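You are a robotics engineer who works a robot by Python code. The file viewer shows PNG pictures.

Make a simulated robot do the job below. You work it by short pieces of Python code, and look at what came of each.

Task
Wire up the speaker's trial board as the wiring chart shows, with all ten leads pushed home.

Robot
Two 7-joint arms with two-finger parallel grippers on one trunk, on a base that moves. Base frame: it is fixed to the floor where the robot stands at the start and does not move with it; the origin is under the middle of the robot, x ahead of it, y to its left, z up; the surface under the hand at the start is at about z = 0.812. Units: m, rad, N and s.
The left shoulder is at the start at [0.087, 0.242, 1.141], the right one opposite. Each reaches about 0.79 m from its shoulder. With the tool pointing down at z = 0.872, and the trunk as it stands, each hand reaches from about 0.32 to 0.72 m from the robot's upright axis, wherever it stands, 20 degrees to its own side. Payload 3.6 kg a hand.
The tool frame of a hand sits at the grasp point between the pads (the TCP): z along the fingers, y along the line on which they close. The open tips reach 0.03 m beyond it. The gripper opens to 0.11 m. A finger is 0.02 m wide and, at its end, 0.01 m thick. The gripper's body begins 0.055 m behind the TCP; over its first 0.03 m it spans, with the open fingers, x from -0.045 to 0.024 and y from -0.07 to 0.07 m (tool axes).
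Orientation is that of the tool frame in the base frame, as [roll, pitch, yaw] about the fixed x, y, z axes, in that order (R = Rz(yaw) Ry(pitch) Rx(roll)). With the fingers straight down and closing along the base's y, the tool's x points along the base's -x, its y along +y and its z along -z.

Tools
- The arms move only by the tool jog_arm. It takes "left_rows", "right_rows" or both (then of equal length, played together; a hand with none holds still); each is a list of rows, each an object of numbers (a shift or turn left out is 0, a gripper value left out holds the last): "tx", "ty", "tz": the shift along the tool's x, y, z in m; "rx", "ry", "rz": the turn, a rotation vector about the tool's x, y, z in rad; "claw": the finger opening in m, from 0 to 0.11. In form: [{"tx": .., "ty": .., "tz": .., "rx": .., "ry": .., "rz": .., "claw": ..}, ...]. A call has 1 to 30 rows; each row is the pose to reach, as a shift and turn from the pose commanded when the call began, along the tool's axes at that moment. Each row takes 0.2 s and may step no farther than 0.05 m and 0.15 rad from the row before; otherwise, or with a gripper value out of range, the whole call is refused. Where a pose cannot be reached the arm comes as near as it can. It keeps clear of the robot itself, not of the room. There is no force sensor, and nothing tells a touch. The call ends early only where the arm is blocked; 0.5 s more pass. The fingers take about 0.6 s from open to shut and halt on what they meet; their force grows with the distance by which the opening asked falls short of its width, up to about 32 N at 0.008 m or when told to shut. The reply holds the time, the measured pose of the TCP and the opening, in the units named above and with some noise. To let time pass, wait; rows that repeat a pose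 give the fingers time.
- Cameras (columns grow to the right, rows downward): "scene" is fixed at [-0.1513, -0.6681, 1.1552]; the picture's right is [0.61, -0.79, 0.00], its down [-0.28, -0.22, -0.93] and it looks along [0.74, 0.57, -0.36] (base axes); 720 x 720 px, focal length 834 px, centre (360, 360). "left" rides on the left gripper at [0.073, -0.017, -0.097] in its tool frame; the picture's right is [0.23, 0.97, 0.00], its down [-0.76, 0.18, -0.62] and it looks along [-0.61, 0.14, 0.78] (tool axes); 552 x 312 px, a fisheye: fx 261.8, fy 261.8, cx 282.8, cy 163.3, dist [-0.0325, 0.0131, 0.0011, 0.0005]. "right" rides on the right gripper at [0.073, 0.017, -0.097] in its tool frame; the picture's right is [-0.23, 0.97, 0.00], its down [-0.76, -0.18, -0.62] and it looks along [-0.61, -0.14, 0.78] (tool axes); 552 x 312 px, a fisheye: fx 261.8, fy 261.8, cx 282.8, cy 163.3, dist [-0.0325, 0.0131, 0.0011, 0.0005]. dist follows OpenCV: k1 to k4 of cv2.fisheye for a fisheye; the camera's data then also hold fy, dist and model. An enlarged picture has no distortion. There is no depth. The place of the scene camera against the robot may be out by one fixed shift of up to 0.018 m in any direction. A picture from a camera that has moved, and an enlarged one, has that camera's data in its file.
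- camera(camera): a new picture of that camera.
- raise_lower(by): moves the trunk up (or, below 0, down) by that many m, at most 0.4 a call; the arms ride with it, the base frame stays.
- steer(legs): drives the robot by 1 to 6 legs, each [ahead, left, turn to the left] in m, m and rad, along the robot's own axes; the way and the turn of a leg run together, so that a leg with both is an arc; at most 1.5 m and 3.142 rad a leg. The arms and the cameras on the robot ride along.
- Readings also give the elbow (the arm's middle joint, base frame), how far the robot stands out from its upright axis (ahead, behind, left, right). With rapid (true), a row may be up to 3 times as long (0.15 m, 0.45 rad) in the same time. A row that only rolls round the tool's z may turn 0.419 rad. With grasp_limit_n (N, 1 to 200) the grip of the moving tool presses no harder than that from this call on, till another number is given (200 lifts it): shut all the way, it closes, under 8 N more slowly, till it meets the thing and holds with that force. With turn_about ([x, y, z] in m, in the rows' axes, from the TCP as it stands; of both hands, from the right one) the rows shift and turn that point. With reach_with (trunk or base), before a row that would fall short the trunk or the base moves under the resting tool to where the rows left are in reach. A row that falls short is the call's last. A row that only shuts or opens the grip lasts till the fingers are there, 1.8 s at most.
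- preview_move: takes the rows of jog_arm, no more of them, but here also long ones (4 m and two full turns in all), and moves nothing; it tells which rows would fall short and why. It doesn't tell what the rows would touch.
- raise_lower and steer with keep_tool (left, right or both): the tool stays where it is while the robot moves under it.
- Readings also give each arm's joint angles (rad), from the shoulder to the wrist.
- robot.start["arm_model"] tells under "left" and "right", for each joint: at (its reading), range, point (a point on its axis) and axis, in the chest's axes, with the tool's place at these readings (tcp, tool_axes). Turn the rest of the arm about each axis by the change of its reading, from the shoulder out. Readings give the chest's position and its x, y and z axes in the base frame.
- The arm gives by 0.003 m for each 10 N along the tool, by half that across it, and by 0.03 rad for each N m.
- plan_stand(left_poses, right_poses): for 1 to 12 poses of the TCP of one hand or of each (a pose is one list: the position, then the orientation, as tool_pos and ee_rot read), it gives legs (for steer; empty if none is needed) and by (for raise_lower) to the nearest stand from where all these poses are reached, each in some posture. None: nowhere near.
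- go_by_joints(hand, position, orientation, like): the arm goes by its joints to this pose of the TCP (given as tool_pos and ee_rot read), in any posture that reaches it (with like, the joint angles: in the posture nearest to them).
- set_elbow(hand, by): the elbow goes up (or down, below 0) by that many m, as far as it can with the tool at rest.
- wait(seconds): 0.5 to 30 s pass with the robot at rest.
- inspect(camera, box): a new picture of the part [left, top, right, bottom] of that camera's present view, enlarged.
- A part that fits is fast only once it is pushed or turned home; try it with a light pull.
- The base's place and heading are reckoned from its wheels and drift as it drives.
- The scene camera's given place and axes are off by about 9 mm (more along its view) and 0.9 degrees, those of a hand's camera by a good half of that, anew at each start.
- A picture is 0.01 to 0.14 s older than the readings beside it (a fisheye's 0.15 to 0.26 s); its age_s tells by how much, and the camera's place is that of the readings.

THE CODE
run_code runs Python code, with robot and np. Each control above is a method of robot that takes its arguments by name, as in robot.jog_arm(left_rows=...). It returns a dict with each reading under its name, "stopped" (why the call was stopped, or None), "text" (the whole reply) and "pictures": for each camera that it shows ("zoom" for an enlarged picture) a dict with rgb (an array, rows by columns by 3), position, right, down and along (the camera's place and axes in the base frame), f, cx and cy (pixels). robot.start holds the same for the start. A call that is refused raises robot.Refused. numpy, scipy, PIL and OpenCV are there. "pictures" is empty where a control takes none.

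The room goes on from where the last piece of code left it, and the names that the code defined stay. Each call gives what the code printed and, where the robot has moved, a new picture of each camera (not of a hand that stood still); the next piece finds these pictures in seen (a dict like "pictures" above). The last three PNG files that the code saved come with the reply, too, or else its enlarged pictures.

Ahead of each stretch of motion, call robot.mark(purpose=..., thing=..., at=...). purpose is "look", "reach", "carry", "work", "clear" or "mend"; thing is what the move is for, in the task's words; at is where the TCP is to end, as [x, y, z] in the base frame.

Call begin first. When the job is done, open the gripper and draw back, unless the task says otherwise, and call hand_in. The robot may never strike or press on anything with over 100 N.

Request:
begin()

```text
The code runs in /workdir/runs/start0.
t: 0.0
left_tool_pos: [0.3269, 0.3374, 1.1303]
left_ee_rot: [-3.14, 0.002, -3.139]
left_grip_width: 0.1099
left_joint angles: [0.396, 2.297, 0.115, 2.238, 2.848, -1.669, 1.066]
left_elbow: [0.0728, 0.4736, 1.3525]
right_tool_pos: [0.4041, 0.0757, 1.1363]
right_ee_rot: [-3.141, -0.003, 3.141]
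right_grip_width: 0.1102
right_joint angles: [2.327, -0.01, -1.611, 1.466, -1.63, 1.934, -2.299]
right_elbow: [0.353, -0.2103, 1.3048]
trunk travel left (down, up): [-0.257, 0.506]
robot x, y, heading: [0.003, 0.0018, 0.001]
stands out: [0.464, 0.27, 0.552, 0.296]
chest position: [0.0681, -0.0002, 1.144]
chest axes: [[0.982, 0.0, -0.1888], [0.0, 1.0, -0.0002], [0.1888, 0.0002, 0.982]]
at 0 s; pictures: scene, right, left
```

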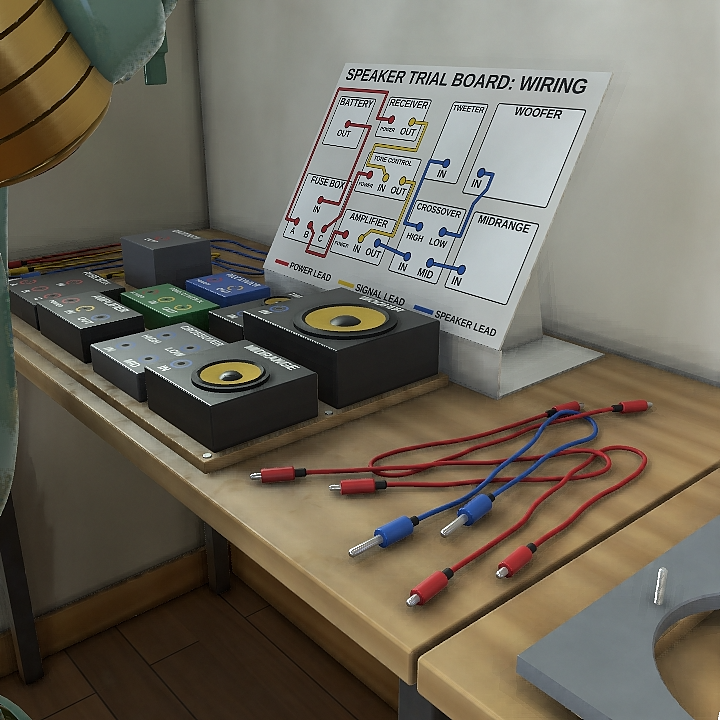

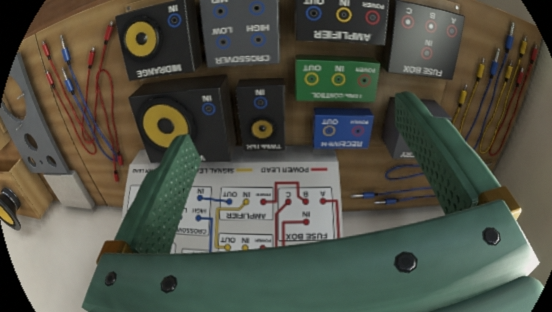

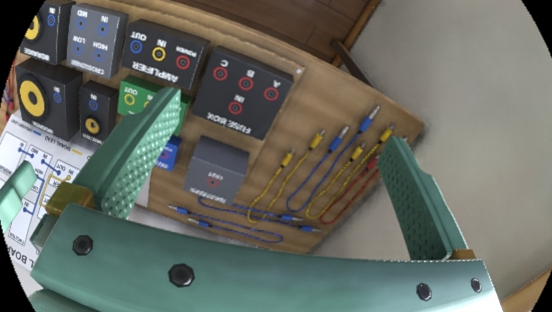

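```python
print(robot.start.keys())
for k,v in robot.start['pictures'].items():
    print(k,{a:(b if a!='rgb' else b.shape) for a,b in v.items()})
print(robot.start['arm_model'])
r=robot.inspect(camera='scene',box=[260,50,620,360])
print(r['text'])
r=robot.inspect(camera='scene',box=[270,80,450,280])
r=robot.inspect(camera='scene',box=[380,120,560,300])
```

```text
dict_keys(['stopped', 'text', 't', 'left_tool_pos', 'left_ee_rot', 'left_grip_width', 'left_joint angles', 'left_elbow', 'right_tool_pos', 'right_ee_rot', 'right_grip_width', 'right_joint angles', 'right_elbow', 'trunk travel left (down, up)', 'robot x, y, heading', 'stands out', 'chest position', 'chest axes', 'pictures', 'arm_model'])
scene {'position': array([-0.1513, -0.6681,  1.1552]), 'right': array([ 0.6137, -0.7895,  0.    ]), 'down': array([-0.2834, -0.2203, -0.9334]), 'along': array([ 0.7369,  0.5728, -0.3589]), 'f': 833.7, 'cx': 360.0, 'cy': 360.0, 'age_s': 0.087, 'rgb': (720, 720, 3)}
right {'position': array([0.3327, 0.0922, 1.2343]), 'right': array([ 2.275e-01,  9.738e-01, -3.000e-04]), 'down': array([ 0.7623, -0.1778,  0.6222]), 'along': array([ 0.6059, -0.1419, -0.7829]), 'f': 261.8, 'cx': 282.8, 'cy': 163.3, 'fy': 261.8, 'dist': array([-0.0325,  0.0131,  0.0011,  0.0005]), 'model': 'fisheye', 'age_s': 0.212, 'rgb': (312, 552, 3)}
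left {'position': array([0.2551, 0.3215, 1.2262]), 'right': array([-0.2278,  0.9737,  0.001 ]), 'down': array([0.7609, 0.1773, 0.6242]), 'along': array([ 0.6076,  0.1429, -0.7812]), 'f': 261.8, 'cx': 282.8, 'cy': 163.3, 'fy': 261.8, 'dist': array([-0.0325,  0.0131,  0.0011,  0.0005]), 'model': 'fisheye', 'age_s': 0.204, 'rgb': (312, 552, 3)}
{'left': {'at': [0.39549, 2.29633, 0.11589, 2.23821, 2.84838, -1.66888, 1.06622], 'range': [[-1.15192, 2.96706], [-0.40143, 2.56563], [-2.56563, 2.56563], [0.03491, 2.51327], [-2.86234, 2.86234], [-2.86234, 2.86234], [-3.00197, 3.00197]], 'point': [[0.0194, 0.1735, 0.0002], [0.0194, 0.2415, 0.0002], [-0.0045, 0.3115, 0.0575], [-0.0347, 0.4726, 0.2048], [0.0539, 0.4401, 0.2257], [0.2208, 0.3377, 0.2227], [0.2312, 0.3377, 0.1687]], 'axis': [[0.0, -1.0, -0.0002], [0.9226, 0.0, 0.3856], [0.2559, -0.748, -0.6123], [0.3933, 0.6592, -0.6409], [-0.852, 0.5233, 0.0155], [-0.8386, -0.4199, 0.347], [-0.1899, -0.0005, 0.9818]], 'slides': [False, False, False, False, False, False, False], 'tcp': [0.2569, 0.3378, 0.0362], 'tool_axes': [[-0.9818, -0.0014, -0.1899], [-0.0014, 1.0, 0.0003], [0.1899, 0.0005, -0.9818]]}, 'right': {'at': [2.32583, -0.01047, -1.61059, 1.4666, -1.63049, 1.93382, -2.29773], 'range': [[-1.15192, 2.96706], [-0.40143, 2.56563], [-2.56563, 2.56563], [0.03491, 2.51327], [-2.86234, 2.86234], [-2.86234, 2.86234], [-3.00197, 3.00197]], 'point': [[0.0194, -0.1739, 0.0002], [0.0194, -0.2419, 0.0001], [0.0876, -0.241, 0.0643], [0.2471, -0.2096, 0.213], [0.2769, -0.1206, 0.2363], [0.2956, 0.0742, 0.2432], [0.3059, 0.0743, 0.1892]], 'axis': [[0.0, -1.0, -0.0002], [0.6857, 0.0002, -0.7279], [0.7279, 0.0103, 0.6856], [-0.6854, 0.0397, 0.7271], [0.0953, 0.9948, 0.0355], [-0.5409, 0.5764, -0.6125], [0.1883, 0.0008, -0.9821]], 'slides': [False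, False, False, False, False, False, False], 'tcp': [0.3314, 0.0744, 0.0566], 'tool_axes': [[-0.9821, 0.0008, -0.1883], [0.0006, 1.0, 0.0009], [0.1883, 0.0008, -0.9821]]}}
2.00 times; it has an f, cx and cy of its own
at 0 s; pictures: 002_zoom.png, 003_zoom.png, 004_zoom.png
```

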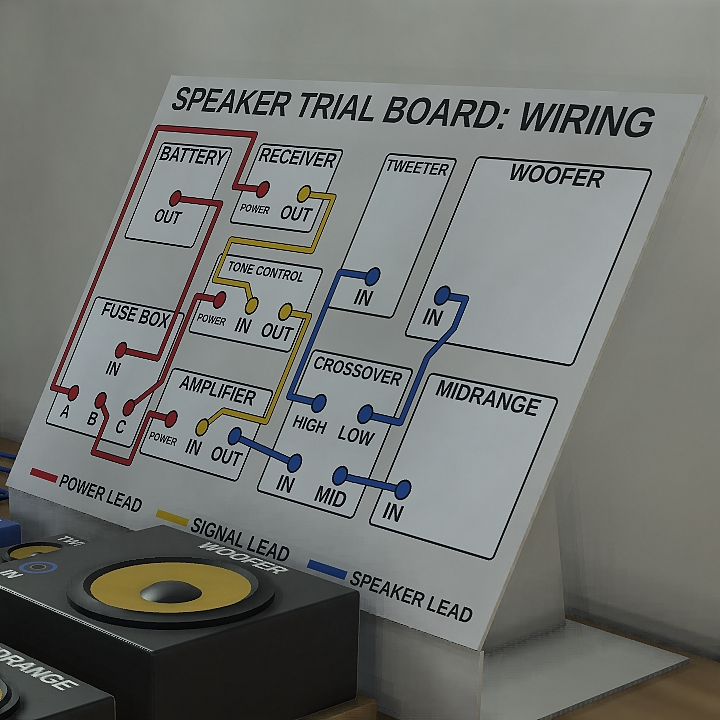

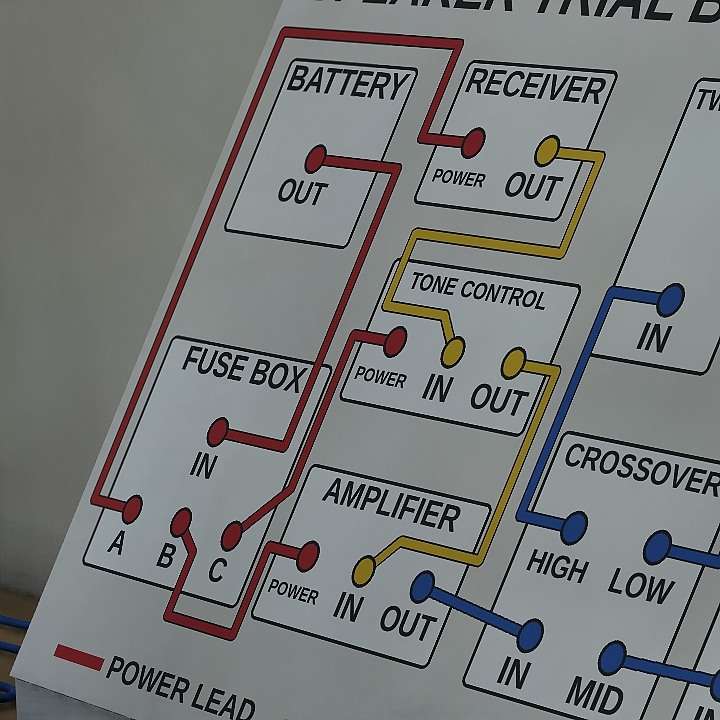

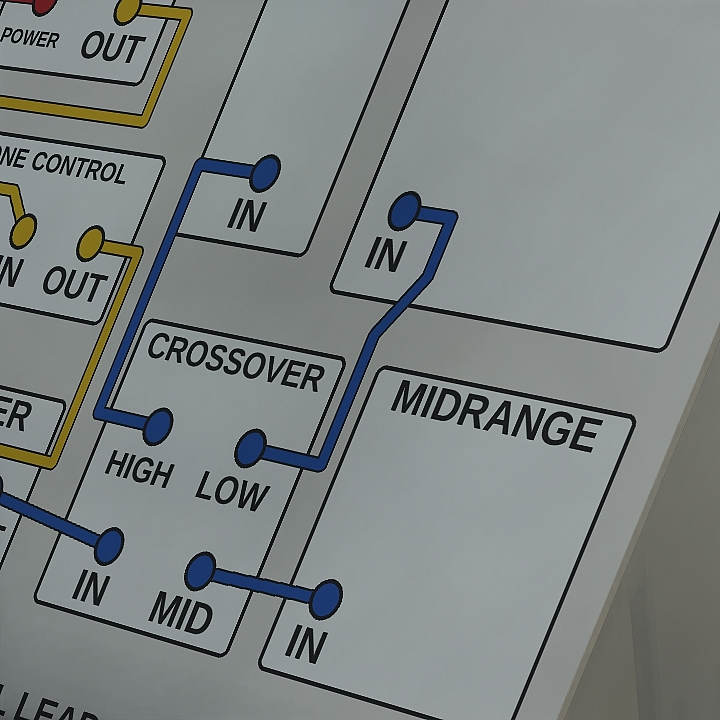

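```python
r=robot.inspect(camera='scene',box=[230,360,680,640])
r=robot.inspect(camera='scene',box=[0,190,330,480])
r=robot.inspect(camera='left',box=[230,80,440,260])
print({a:(b if a!='rgb' else b.shape) for a,b in r['pictures']['zoom'].items()})
```

```text
{'position': array([0.2551, 0.3215, 1.2262]), 'right': array([-0.2278,  0.9737,  0.001 ]), 'down': array([0.7609, 0.1773, 0.6242]), 'along': array([ 0.6076,  0.1429, -0.7812]), 'f': 578.4, 'cx': 124.7, 'cy': 255.8, 'age_s': 0.204, 'rgb': (552, 552, 3)}
at 0 s; pictures: 005_zoom.png, 006_zoom.png, 007_zoom.png
```

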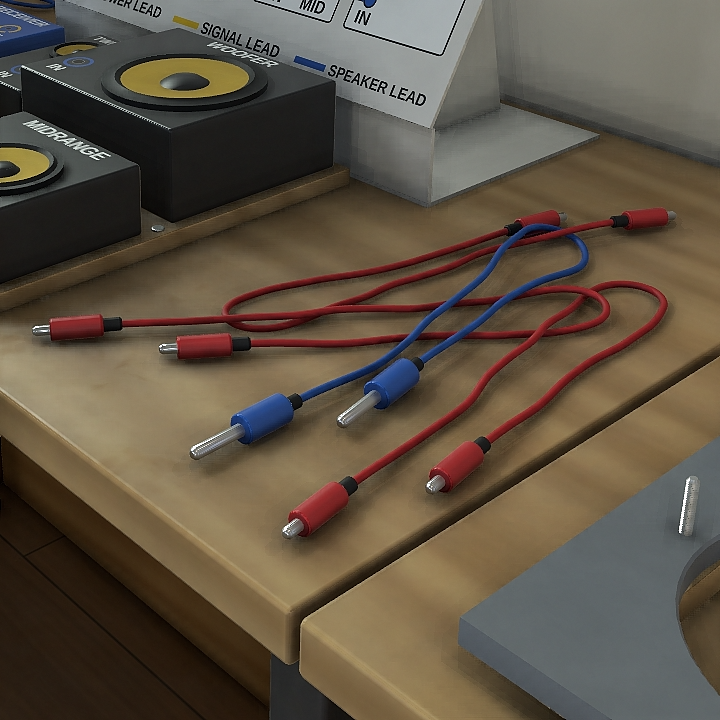

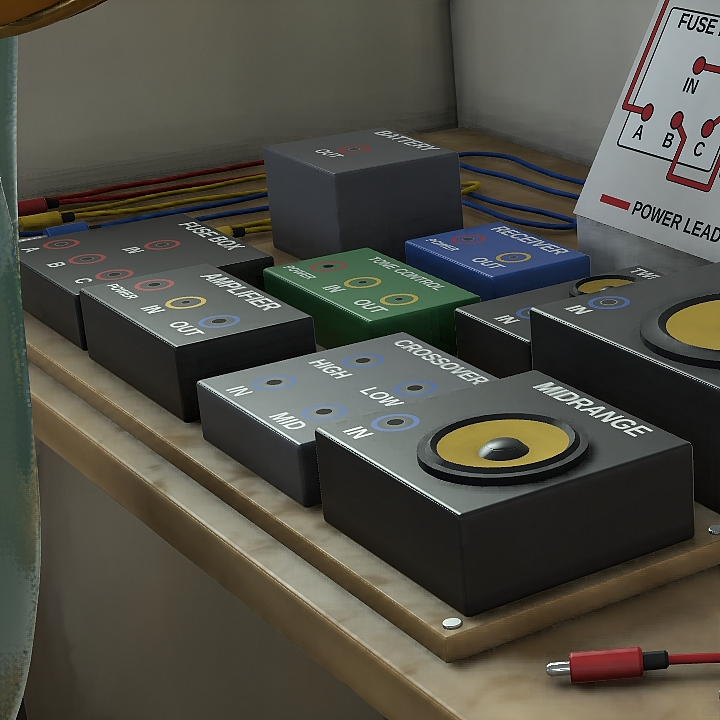

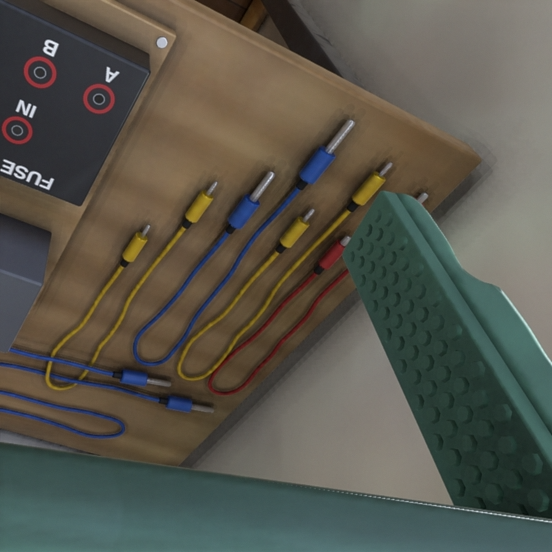

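```python
r=robot.inspect(camera='right',box=[20,0,170,210])
r=robot.inspect(camera='right',box=[110,0,300,170])
r=robot.inspect(camera='right',box=[280,0,480,170])
print({a:(b if a!='rgb' else b.shape) for a,b in r['pictures']['zoom'].items()})
```

```text
{'position': array([0.3327, 0.0922, 1.2343]), 'right': array([ 2.275e-01,  9.738e-01, -3.000e-04]), 'down': array([ 0.7623, -0.1778,  0.6222]), 'along': array([ 0.6059, -0.1419, -0.7829]), 'f': 459.7, 'cx': 5.6, 'cy': 494.5, 'age_s': 0.212, 'rgb': (552, 552, 3)}
at 0 s; pictures: 008_zoom.png, 009_zoom.png, 010_zoom.png
```

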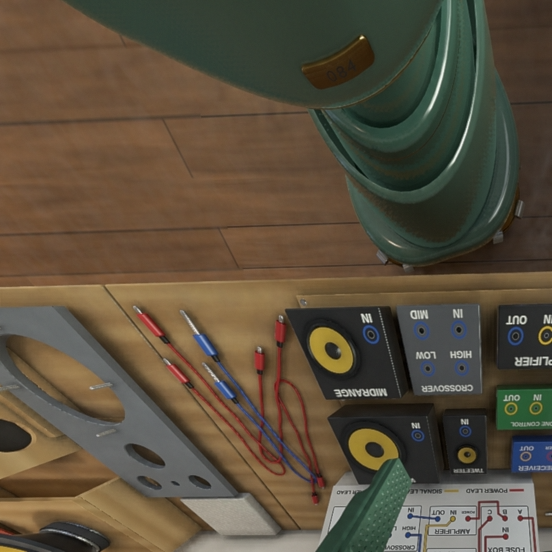

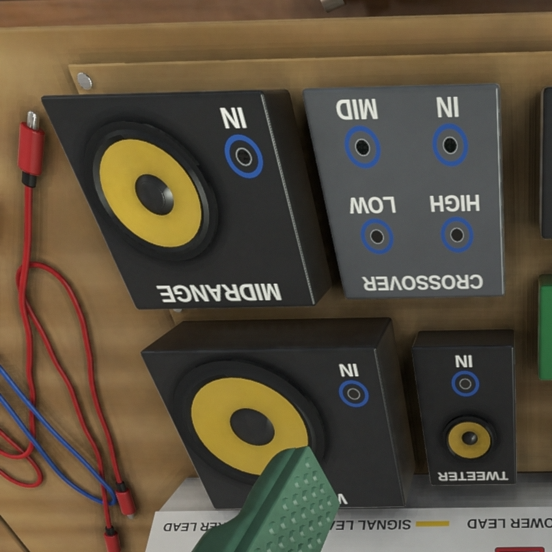

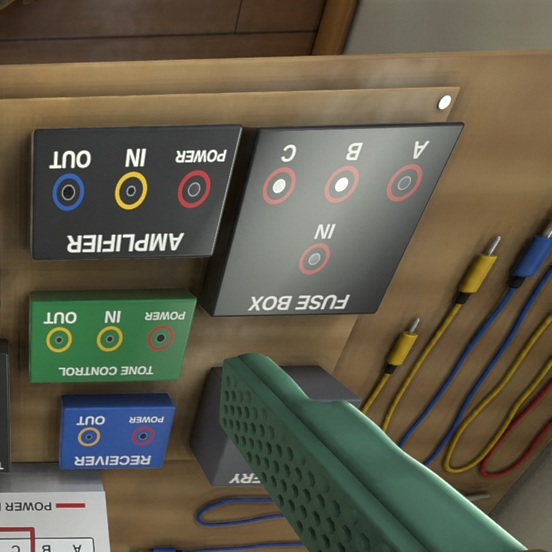

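```python
import cv2, numpy as np
from PIL import Image
from scipy.spatial.transform import Rotation as Rot
np.set_printoptions(precision=4,suppress=True,linewidth=160)
def camR(p): return np.stack([p['right'],p['down'],p['along']],1).astype(float)
def proj(p,X):
    X=np.asarray(X,float); c=(X-p['position'])@camR(p)
    if p.get('model')=='fisheye':
        r=np.hypot(c[...,0],c[...,1]); th=np.arctan2(r,c[...,2]); k=p['dist']
        td=th*(1+k[0]*th**2+k[1]*th**4+k[2]*th**6+k[3]*th**8)
        s=td/np.maximum(r,1e-9)
        return np.stack([p['cx']+p['f']*c[...,0]*s,p['cy']+p['f']*c[...,1]*s],-1)
    z=np.where(c[...,2]>1e-4,c[...,2],np.nan)
    return np.stack([p['cx']+p['f']*c[...,0]/z,p['cy']+p['f']*c[...,1]/z],-1)
def ray(p,uv):
    x=(uv[0]-p['cx'])/p['f']; y=(uv[1]-p['cy'])/p['f']
    if p.get('model')=='fisheye':
        td=np.hypot(x,y); th=td; k=p['dist']
        for _ in range(20): th=td/(1+k[0]*th**2+k[1]*th**4+k[2]*th**6+k[3]*th**8)
        d=np.array([x/max(td,1e-9)*np.sin(th),y/max(td,1e-9)*np.sin(th),np.cos(th)])
    else: d=np.array([x,y,1.0])
    d=camR(p)@d; return d/np.linalg.norm(d)
def onz(p,uv,z):
    d=ray(p,uv); return p['position']+d*(z-p['position'][2])/d[2]
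def tri(obs):
    A=np.zeros((3,3));b=np.zeros(3)
    for p,uv in obs:
        d=ray(p,uv);M=np.eye(3)-np.outer(d,d);A+=M;b+=M@p['position']
    X=np.linalg.solve(A,b)
    res=[np.linalg.norm(np.cross(X-p['position'],ray(p,uv))) for p,uv in obs]
    return X,np.array(res)
def zoom(cam,box): return robot.inspect(camera=cam,box=[int(round(b)) for b in box])['pictures']['zoom']
def save(img,name): Image.fromarray(np.ascontiguousarray(img)).save(name)
def ortho(ps,x0,x1,y0,y1,z,res=0.0005,grid=0.05):
    # image: up = +x, left = +y
    xs=np.arange(x1,x0,-res); ys=np.arange(y1,y0,-res)
    X=np.stack(list(np.meshgrid(xs,ys,indexing='ij'))+[np.full((len(xs),len(ys)),z)],-1)
    out=np.zeros((len(xs),len(ys),3),np.uint8); best=np.full((len(xs),len(ys)),-1.0)
    for p in ps:
        uv=np.nan_to_num(proj(p,X),nan=-10).astype(np.float32); H,W=p['rgb'].shape[:2]
        m=np.minimum(np.minimum(uv[...,0],W-1-uv[...,0]),np.minimum(uv[...,1],H-1-uv[...,1]))
        im=cv2.remap(p['rgb'],uv[...,0]-0.5,uv[...,1]-0.5,cv2.INTER_LINEAR)
        ok=(m>0)&(m>best); out[ok]=im[ok]; best[ok]=m[ok]
    if grid:
        for x in np.arange(np.ceil(x0/grid)*grid,x1,grid):
            r=int(round((x1-x)/res)); cv2.line(out,(0,r),(14,r),(255,255,255),1); cv2.putText(out,'%.2f'%x,(16,r+4),0,0.4,(255,255,255),1)
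            for y in np.arange(np.ceil(y0/grid)*grid,y1,grid):
                c=int(round((y1-y)/res)); cv2.drawMarker(out,(c,r),(255,255,255),0,5,1)
        for y in np.arange(np.ceil(y0/grid)*grid,y1,grid):
            c=int(round((y1-y)/res)); cv2.putText(out,'%.2f'%y,(c-16,12),0,0.4,(255,255,255),1)
    return out
ZL=[zoom('left',[x,y,x+110,y+110]) for x in (20,100,180,260,340) for y in (0,80,160)]
ZR=[zoom('right',[x,y,x+110,y+110]) for x in (0,80,160,240,320,400,440) for y in (0,70,140)]
save(ortho(ZL,0.25,0.8,0.1,0.7,0.818,0.0006),'oL.png')
save(ortho(ZR,0.25,0.8,-0.45,0.15,0.818,0.0006),'oR.png')
save(ortho(ZR,0.25,0.8,0.0,0.6,0.818,0.0006),'oR2.png')
```

```text
at 0 s; pictures: oL.png, oR.png, oR2.png
```

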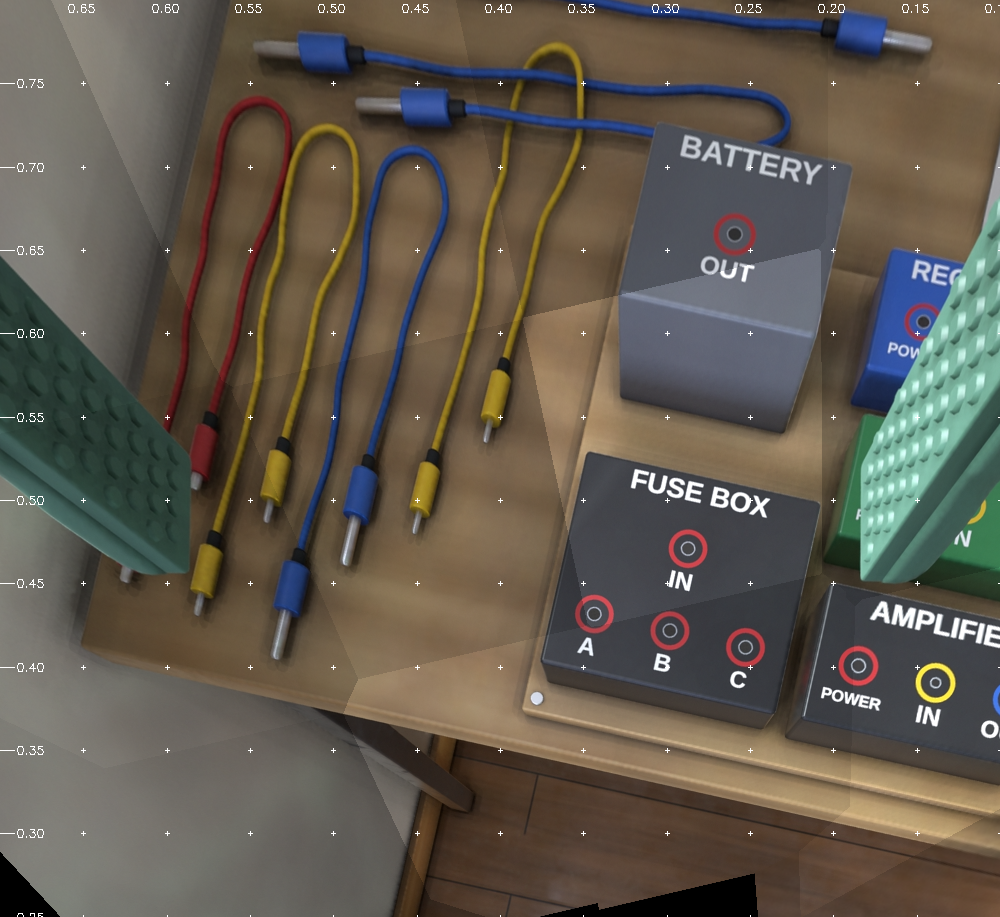

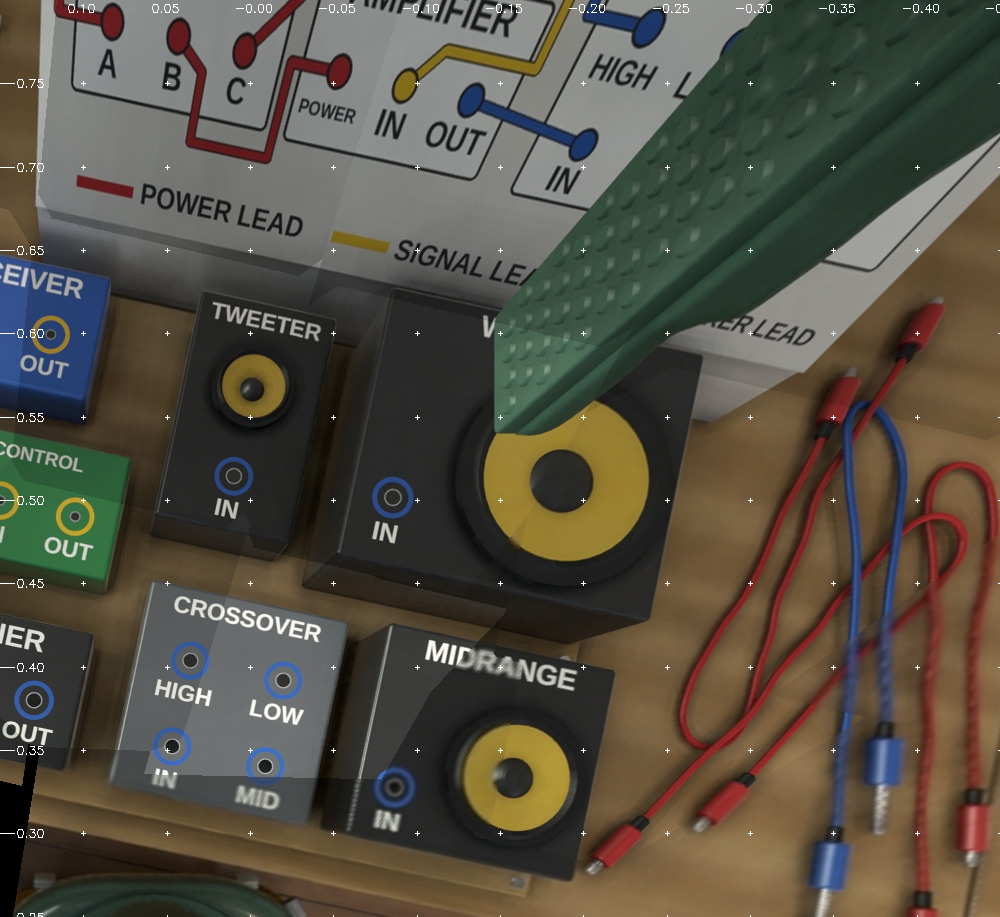

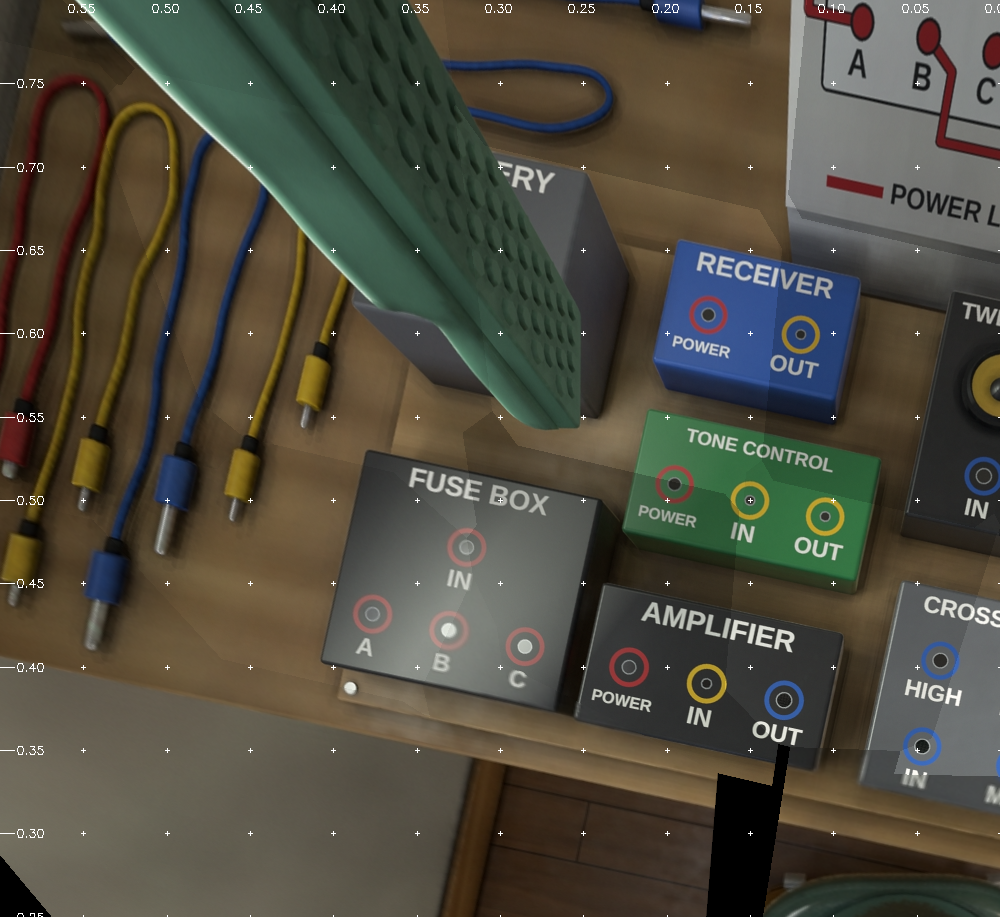

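```python
ZL2=ZL+[zoom('left',[x,y,x+110,y+110]) for x in (120,200,280) for y in (200,)]
save(ortho(ZL2,0.55,0.95,0.05,0.7,0.818,0.0006),'oL.png')
save(ortho(ZR+[zoom('right',[0,0,150,150])],0.15,0.7,-0.6,-0.1,0.818,0.0006),'oR.png')
a=zoom('left',[0,0,552,312]);b=zoom('right',[0,0,552,312])
save(np.hstack([a['rgb'],b['rgb']]),'wide.png')
print(a['f'],a['cx'],a['cy'])
```

```text
128.7 275.8 275.8
at 0 s; pictures: oL.png, oR.png, wide.png
```

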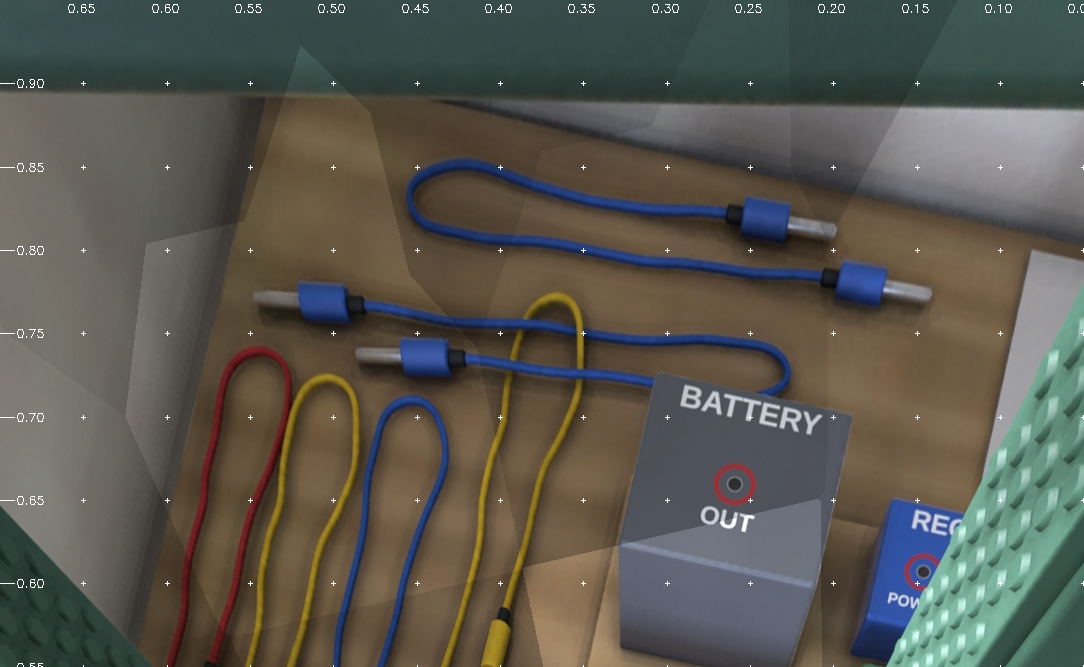

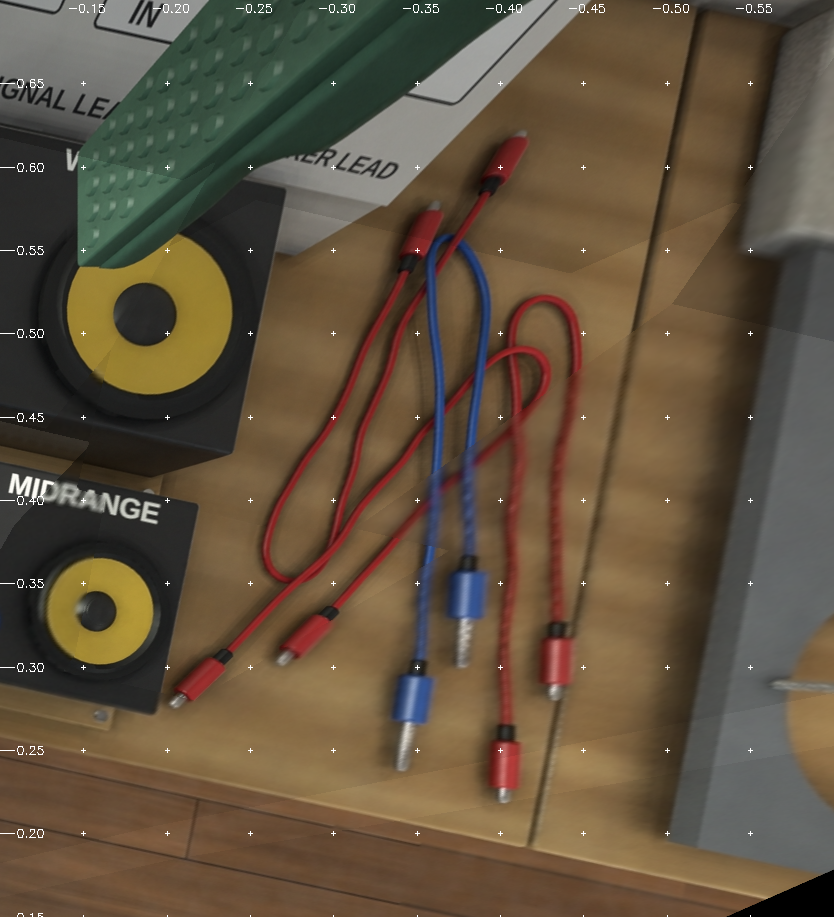

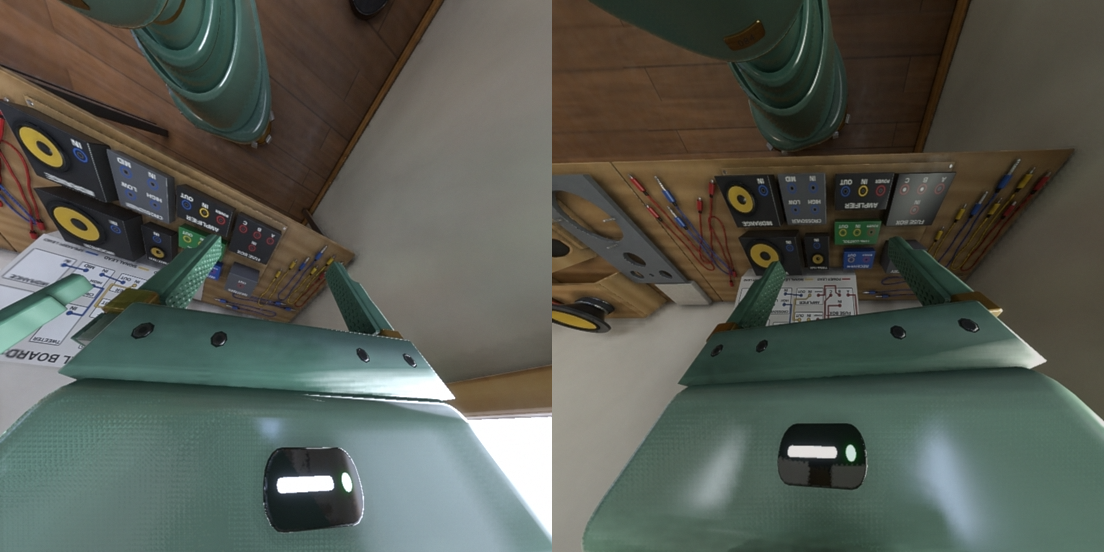

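```python
import time
WL=zoom('left',[100,0,460,312]);WR=zoom('right',[100,0,552,312])
ZL3=[zoom('left',[x,0,x+140,140]) for x in (150,250,330)]
save(ortho([WL]+ZL3,-0.6,1.0,-0.3,1.1,0.0,0.002,0.1),'floorL.png')
save(ortho([WR],-0.6,1.0,-0.9,1.1,0.0,0.002,0.1),'floorR.png')
z=zoom('scene',[130,170,330,310]); save(z['rgb'],'sc.png')
```

```text
at 0 s; pictures: floorL.png, floorR.png, sc.png
```

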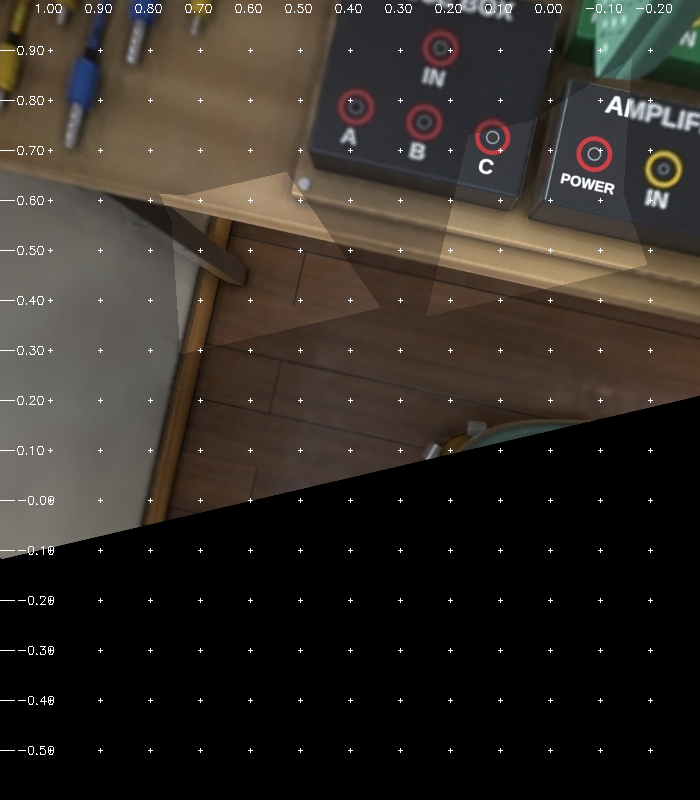

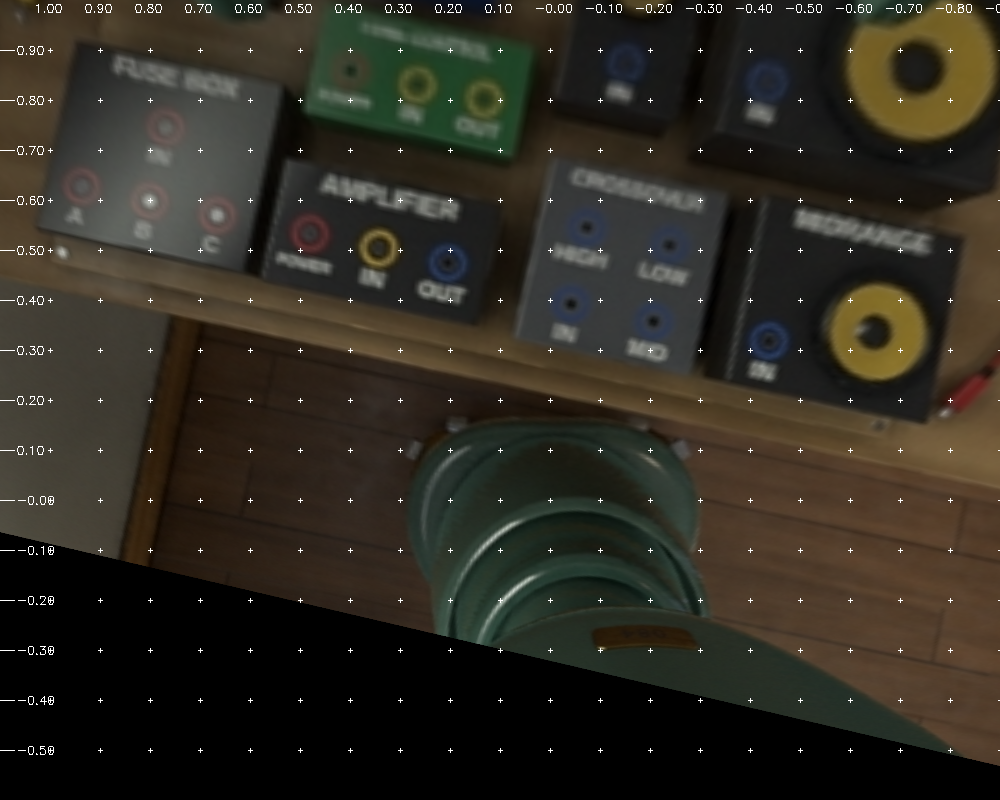

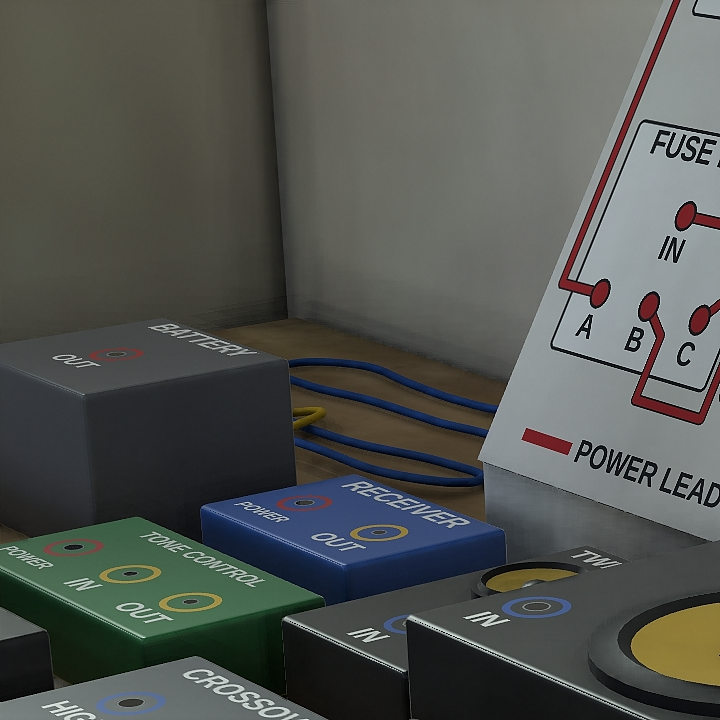

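```python
from scipy.optimize import least_squares
S0=robot.start['pictures']
def o2w(c,r,y1): return np.array([0.8-r*0.0006,y1-c*0.0006,0.818])
Lo={'FA':(594,613),'FB':(669,630),'FC':(745,647),'FI':(688,548),'BAT':(734,233),'AP':(858,665),'AI':(935,682),'RP':(923,321)}
Ro={'FA':(372,613),'FB':(449,630),'FC':(524,646),'FI':(466,547),'AP':(628,666),'AI':(706,683),'AO':(784,700),'TP':(674,484),'TI':(750,500),'TO':(825,516),'RP':(708,314),'RO':(800,334),'XH':(940,660),'XI':(921,746),'TW':(984,476)}
Ro2={'XL':(283,680),'XM':(265,766),'MI':(394,787),'WO':(392,497)}
So={'FA':(62,244),'FB':(88,259),'FC':(115,274),'FI':(163,245),'AP':(152,285),'AI':(185,303),'AO':(219,321),'BAT':(353,149),'TP':(327,267),'TI':(363,283),'TO':(399,299),'RP':(469,240),'RO':(515,258),'XH':(363,360),'XL':(415,388),'XI':(275,382),'XM':(324,411),'MI':(395,422),'WO':(609,303),'TW':(536,316)}
zs=zoom('scene',[0,190,330,480])
COL={k:'r' for k in ['FA','FB','FC','FI','BAT','AP','TP','RP']}; COL.update({k:'y' for k in ['AI','TI','TO','RO']}); COL.update({k:'b' for k in ['AO','XH','XL','XI','XM','MI','WO','TW']})
SK={}
for k in So:
    obs=[(zs,So[k])]
    if k in Lo: obs.append((S0['left'],proj(S0['left'],o2w(*Lo[k],0.7))))
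    if k in Ro: obs.append((S0['right'],proj(S0['right'],o2w(*Ro[k],0.6))))
    if k in Ro2: obs.append((S0['right'],proj(S0['right'],o2w(*Ro2[k],0.15))))
    X,res=tri(obs); SK[k]=X
    s=''
    if len(obs)==3: s=str(tri(obs[1:]))
    print(k,X,res,s)
```

```text
FA [0.422  0.344  0.8548] [0.0053 0.0058 0.0063] (array([0.4167, 0.3424, 0.8647]), array([0.0045, 0.0045]))
FB [0.4131 0.3027 0.8543] [0.0056 0.0059 0.0061] (array([0.4079, 0.3023, 0.8636]), array([0.0044, 0.0044]))
FC [0.404  0.2614 0.8547] [0.0058 0.0064 0.0065] (array([0.3989, 0.2619, 0.8646]), array([0.0048, 0.0048]))
FI [0.458  0.2927 0.8546] [0.0054 0.006  0.0067] (array([0.4514, 0.2922, 0.865 ]), array([0.0047, 0.0047]))
AP [0.3911 0.2027 0.8623] [0.0049 0.0064 0.0064] (array([0.3867, 0.2043, 0.8722]), array([0.005, 0.005]))
AI [0.3824 0.1611 0.8617] [0.0054 0.0067 0.0064] (array([0.378 , 0.1639, 0.8716]), array([0.005, 0.005]))
AO [0.3786 0.1237 0.8592] [0.0039 0.0039] 
BAT [0.5933 0.2691 0.89  ] [0.0033 0.0033] 
TP [0.4995 0.1863 0.8487] [0.0032 0.0032] 
TI [0.4909 0.1439 0.8486] [0.0035 0.0035] 
TO [0.4818 0.1021 0.8491] [0.0035 0.0035] 
RP [0.5878 0.1618 0.8498] [0.0052 0.0068 0.007 ] (array([0.5767, 0.1647, 0.8612]), array([0.0051, 0.0051]))
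RO [0.5852 0.1162 0.8462] [0.0037 0.0037] 
XH [0.402  0.0379 0.849 ] [0.0038 0.0038] 
XL [ 0.3908 -0.014   0.8486] [0.0038 0.0038] 
XI [0.3546 0.0482 0.8487] [0.0043 0.0043] 
XM [ 0.3432 -0.0039  0.849 ] [0.0041 0.0041] 
MI [ 0.3314 -0.0698  0.8626] [0.0038 0.0038] 
WO [ 0.4802 -0.0618  0.8784] [0.0032 0.0032] 
TW [0.5028 0.0143 0.851 ] [0.003 0.003]
at 0 s; pictures: 059_zoom.png
```

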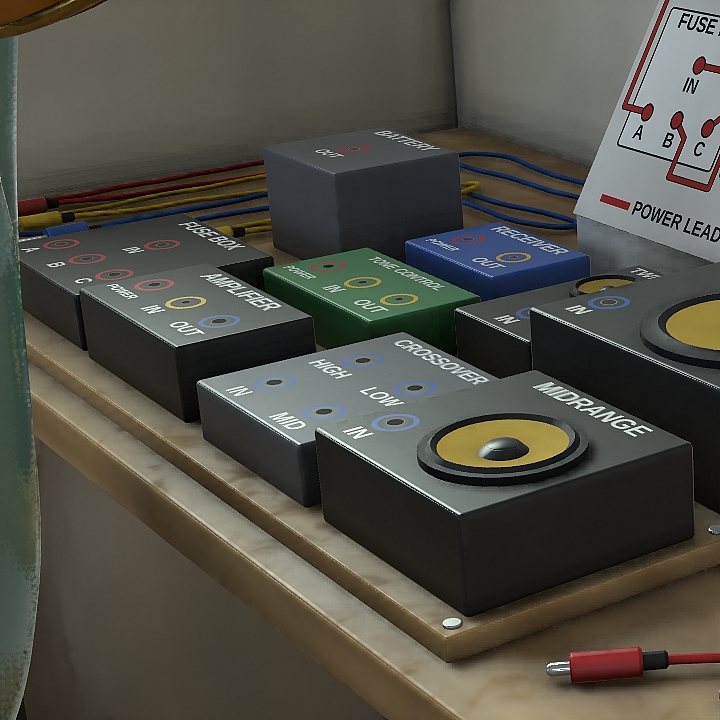

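```python
for i in range(4):
    r=robot.camera(camera='left'); p=r['pictures']['left']
    print(list(r.keys()),p['position'],p['right'],p['along'],p['age_s'])
    time.sleep(0.05)
r=robot.preview_move(left_rows=[{'tz':0.05}]); print(r)
a=zoom('left',[20,60,240,280]);b=zoom('left',[330,90,550,310])
save(np.hstack([a['rgb'],b['rgb']]),'fl.png')
a=zoom('right',[60,90,280,310]);b=zoom('right',[330,60,550,280])
save(np.hstack([a['rgb'],b['rgb']]),'fr.png')
a=zoom('left',[0,120,100,260]);b=zoom('scene',[0,0,240,240])
save(np.hstack([cv2.resize(a['rgb'],(720,720)),b['rgb']]),'h.png')
```

```text
['stopped', 'text', 'taken', 'pictures'] [0.2551 0.3215 1.2262] [-0.2278  0.9737  0.001 ] [ 0.6076  0.1429 -0.7812] 0.204
['stopped', 'text', 'taken', 'pictures'] [0.2551 0.3215 1.2262] [-0.2278  0.9737  0.001 ] [ 0.6076  0.1429 -0.7812] 0.204
['stopped', 'text', 'taken', 'pictures'] [0.2551 0.3215 1.2262] [-0.2278  0.9737  0.001 ] [ 0.6076  0.1429 -0.7812] 0.204
['stopped', 'text', 'taken', 'pictures'] [0.2551 0.3215 1.2262] [-0.2278  0.9737  0.001 ] [ 0.6076  0.1429 -0.7812] 0.204
{'stopped': None, 'text': 'every row is in reach', 'every row is in reach': '', 'pictures': {}}
at 0 s; pictures: scene, fl.png, fr.png, h.png
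```

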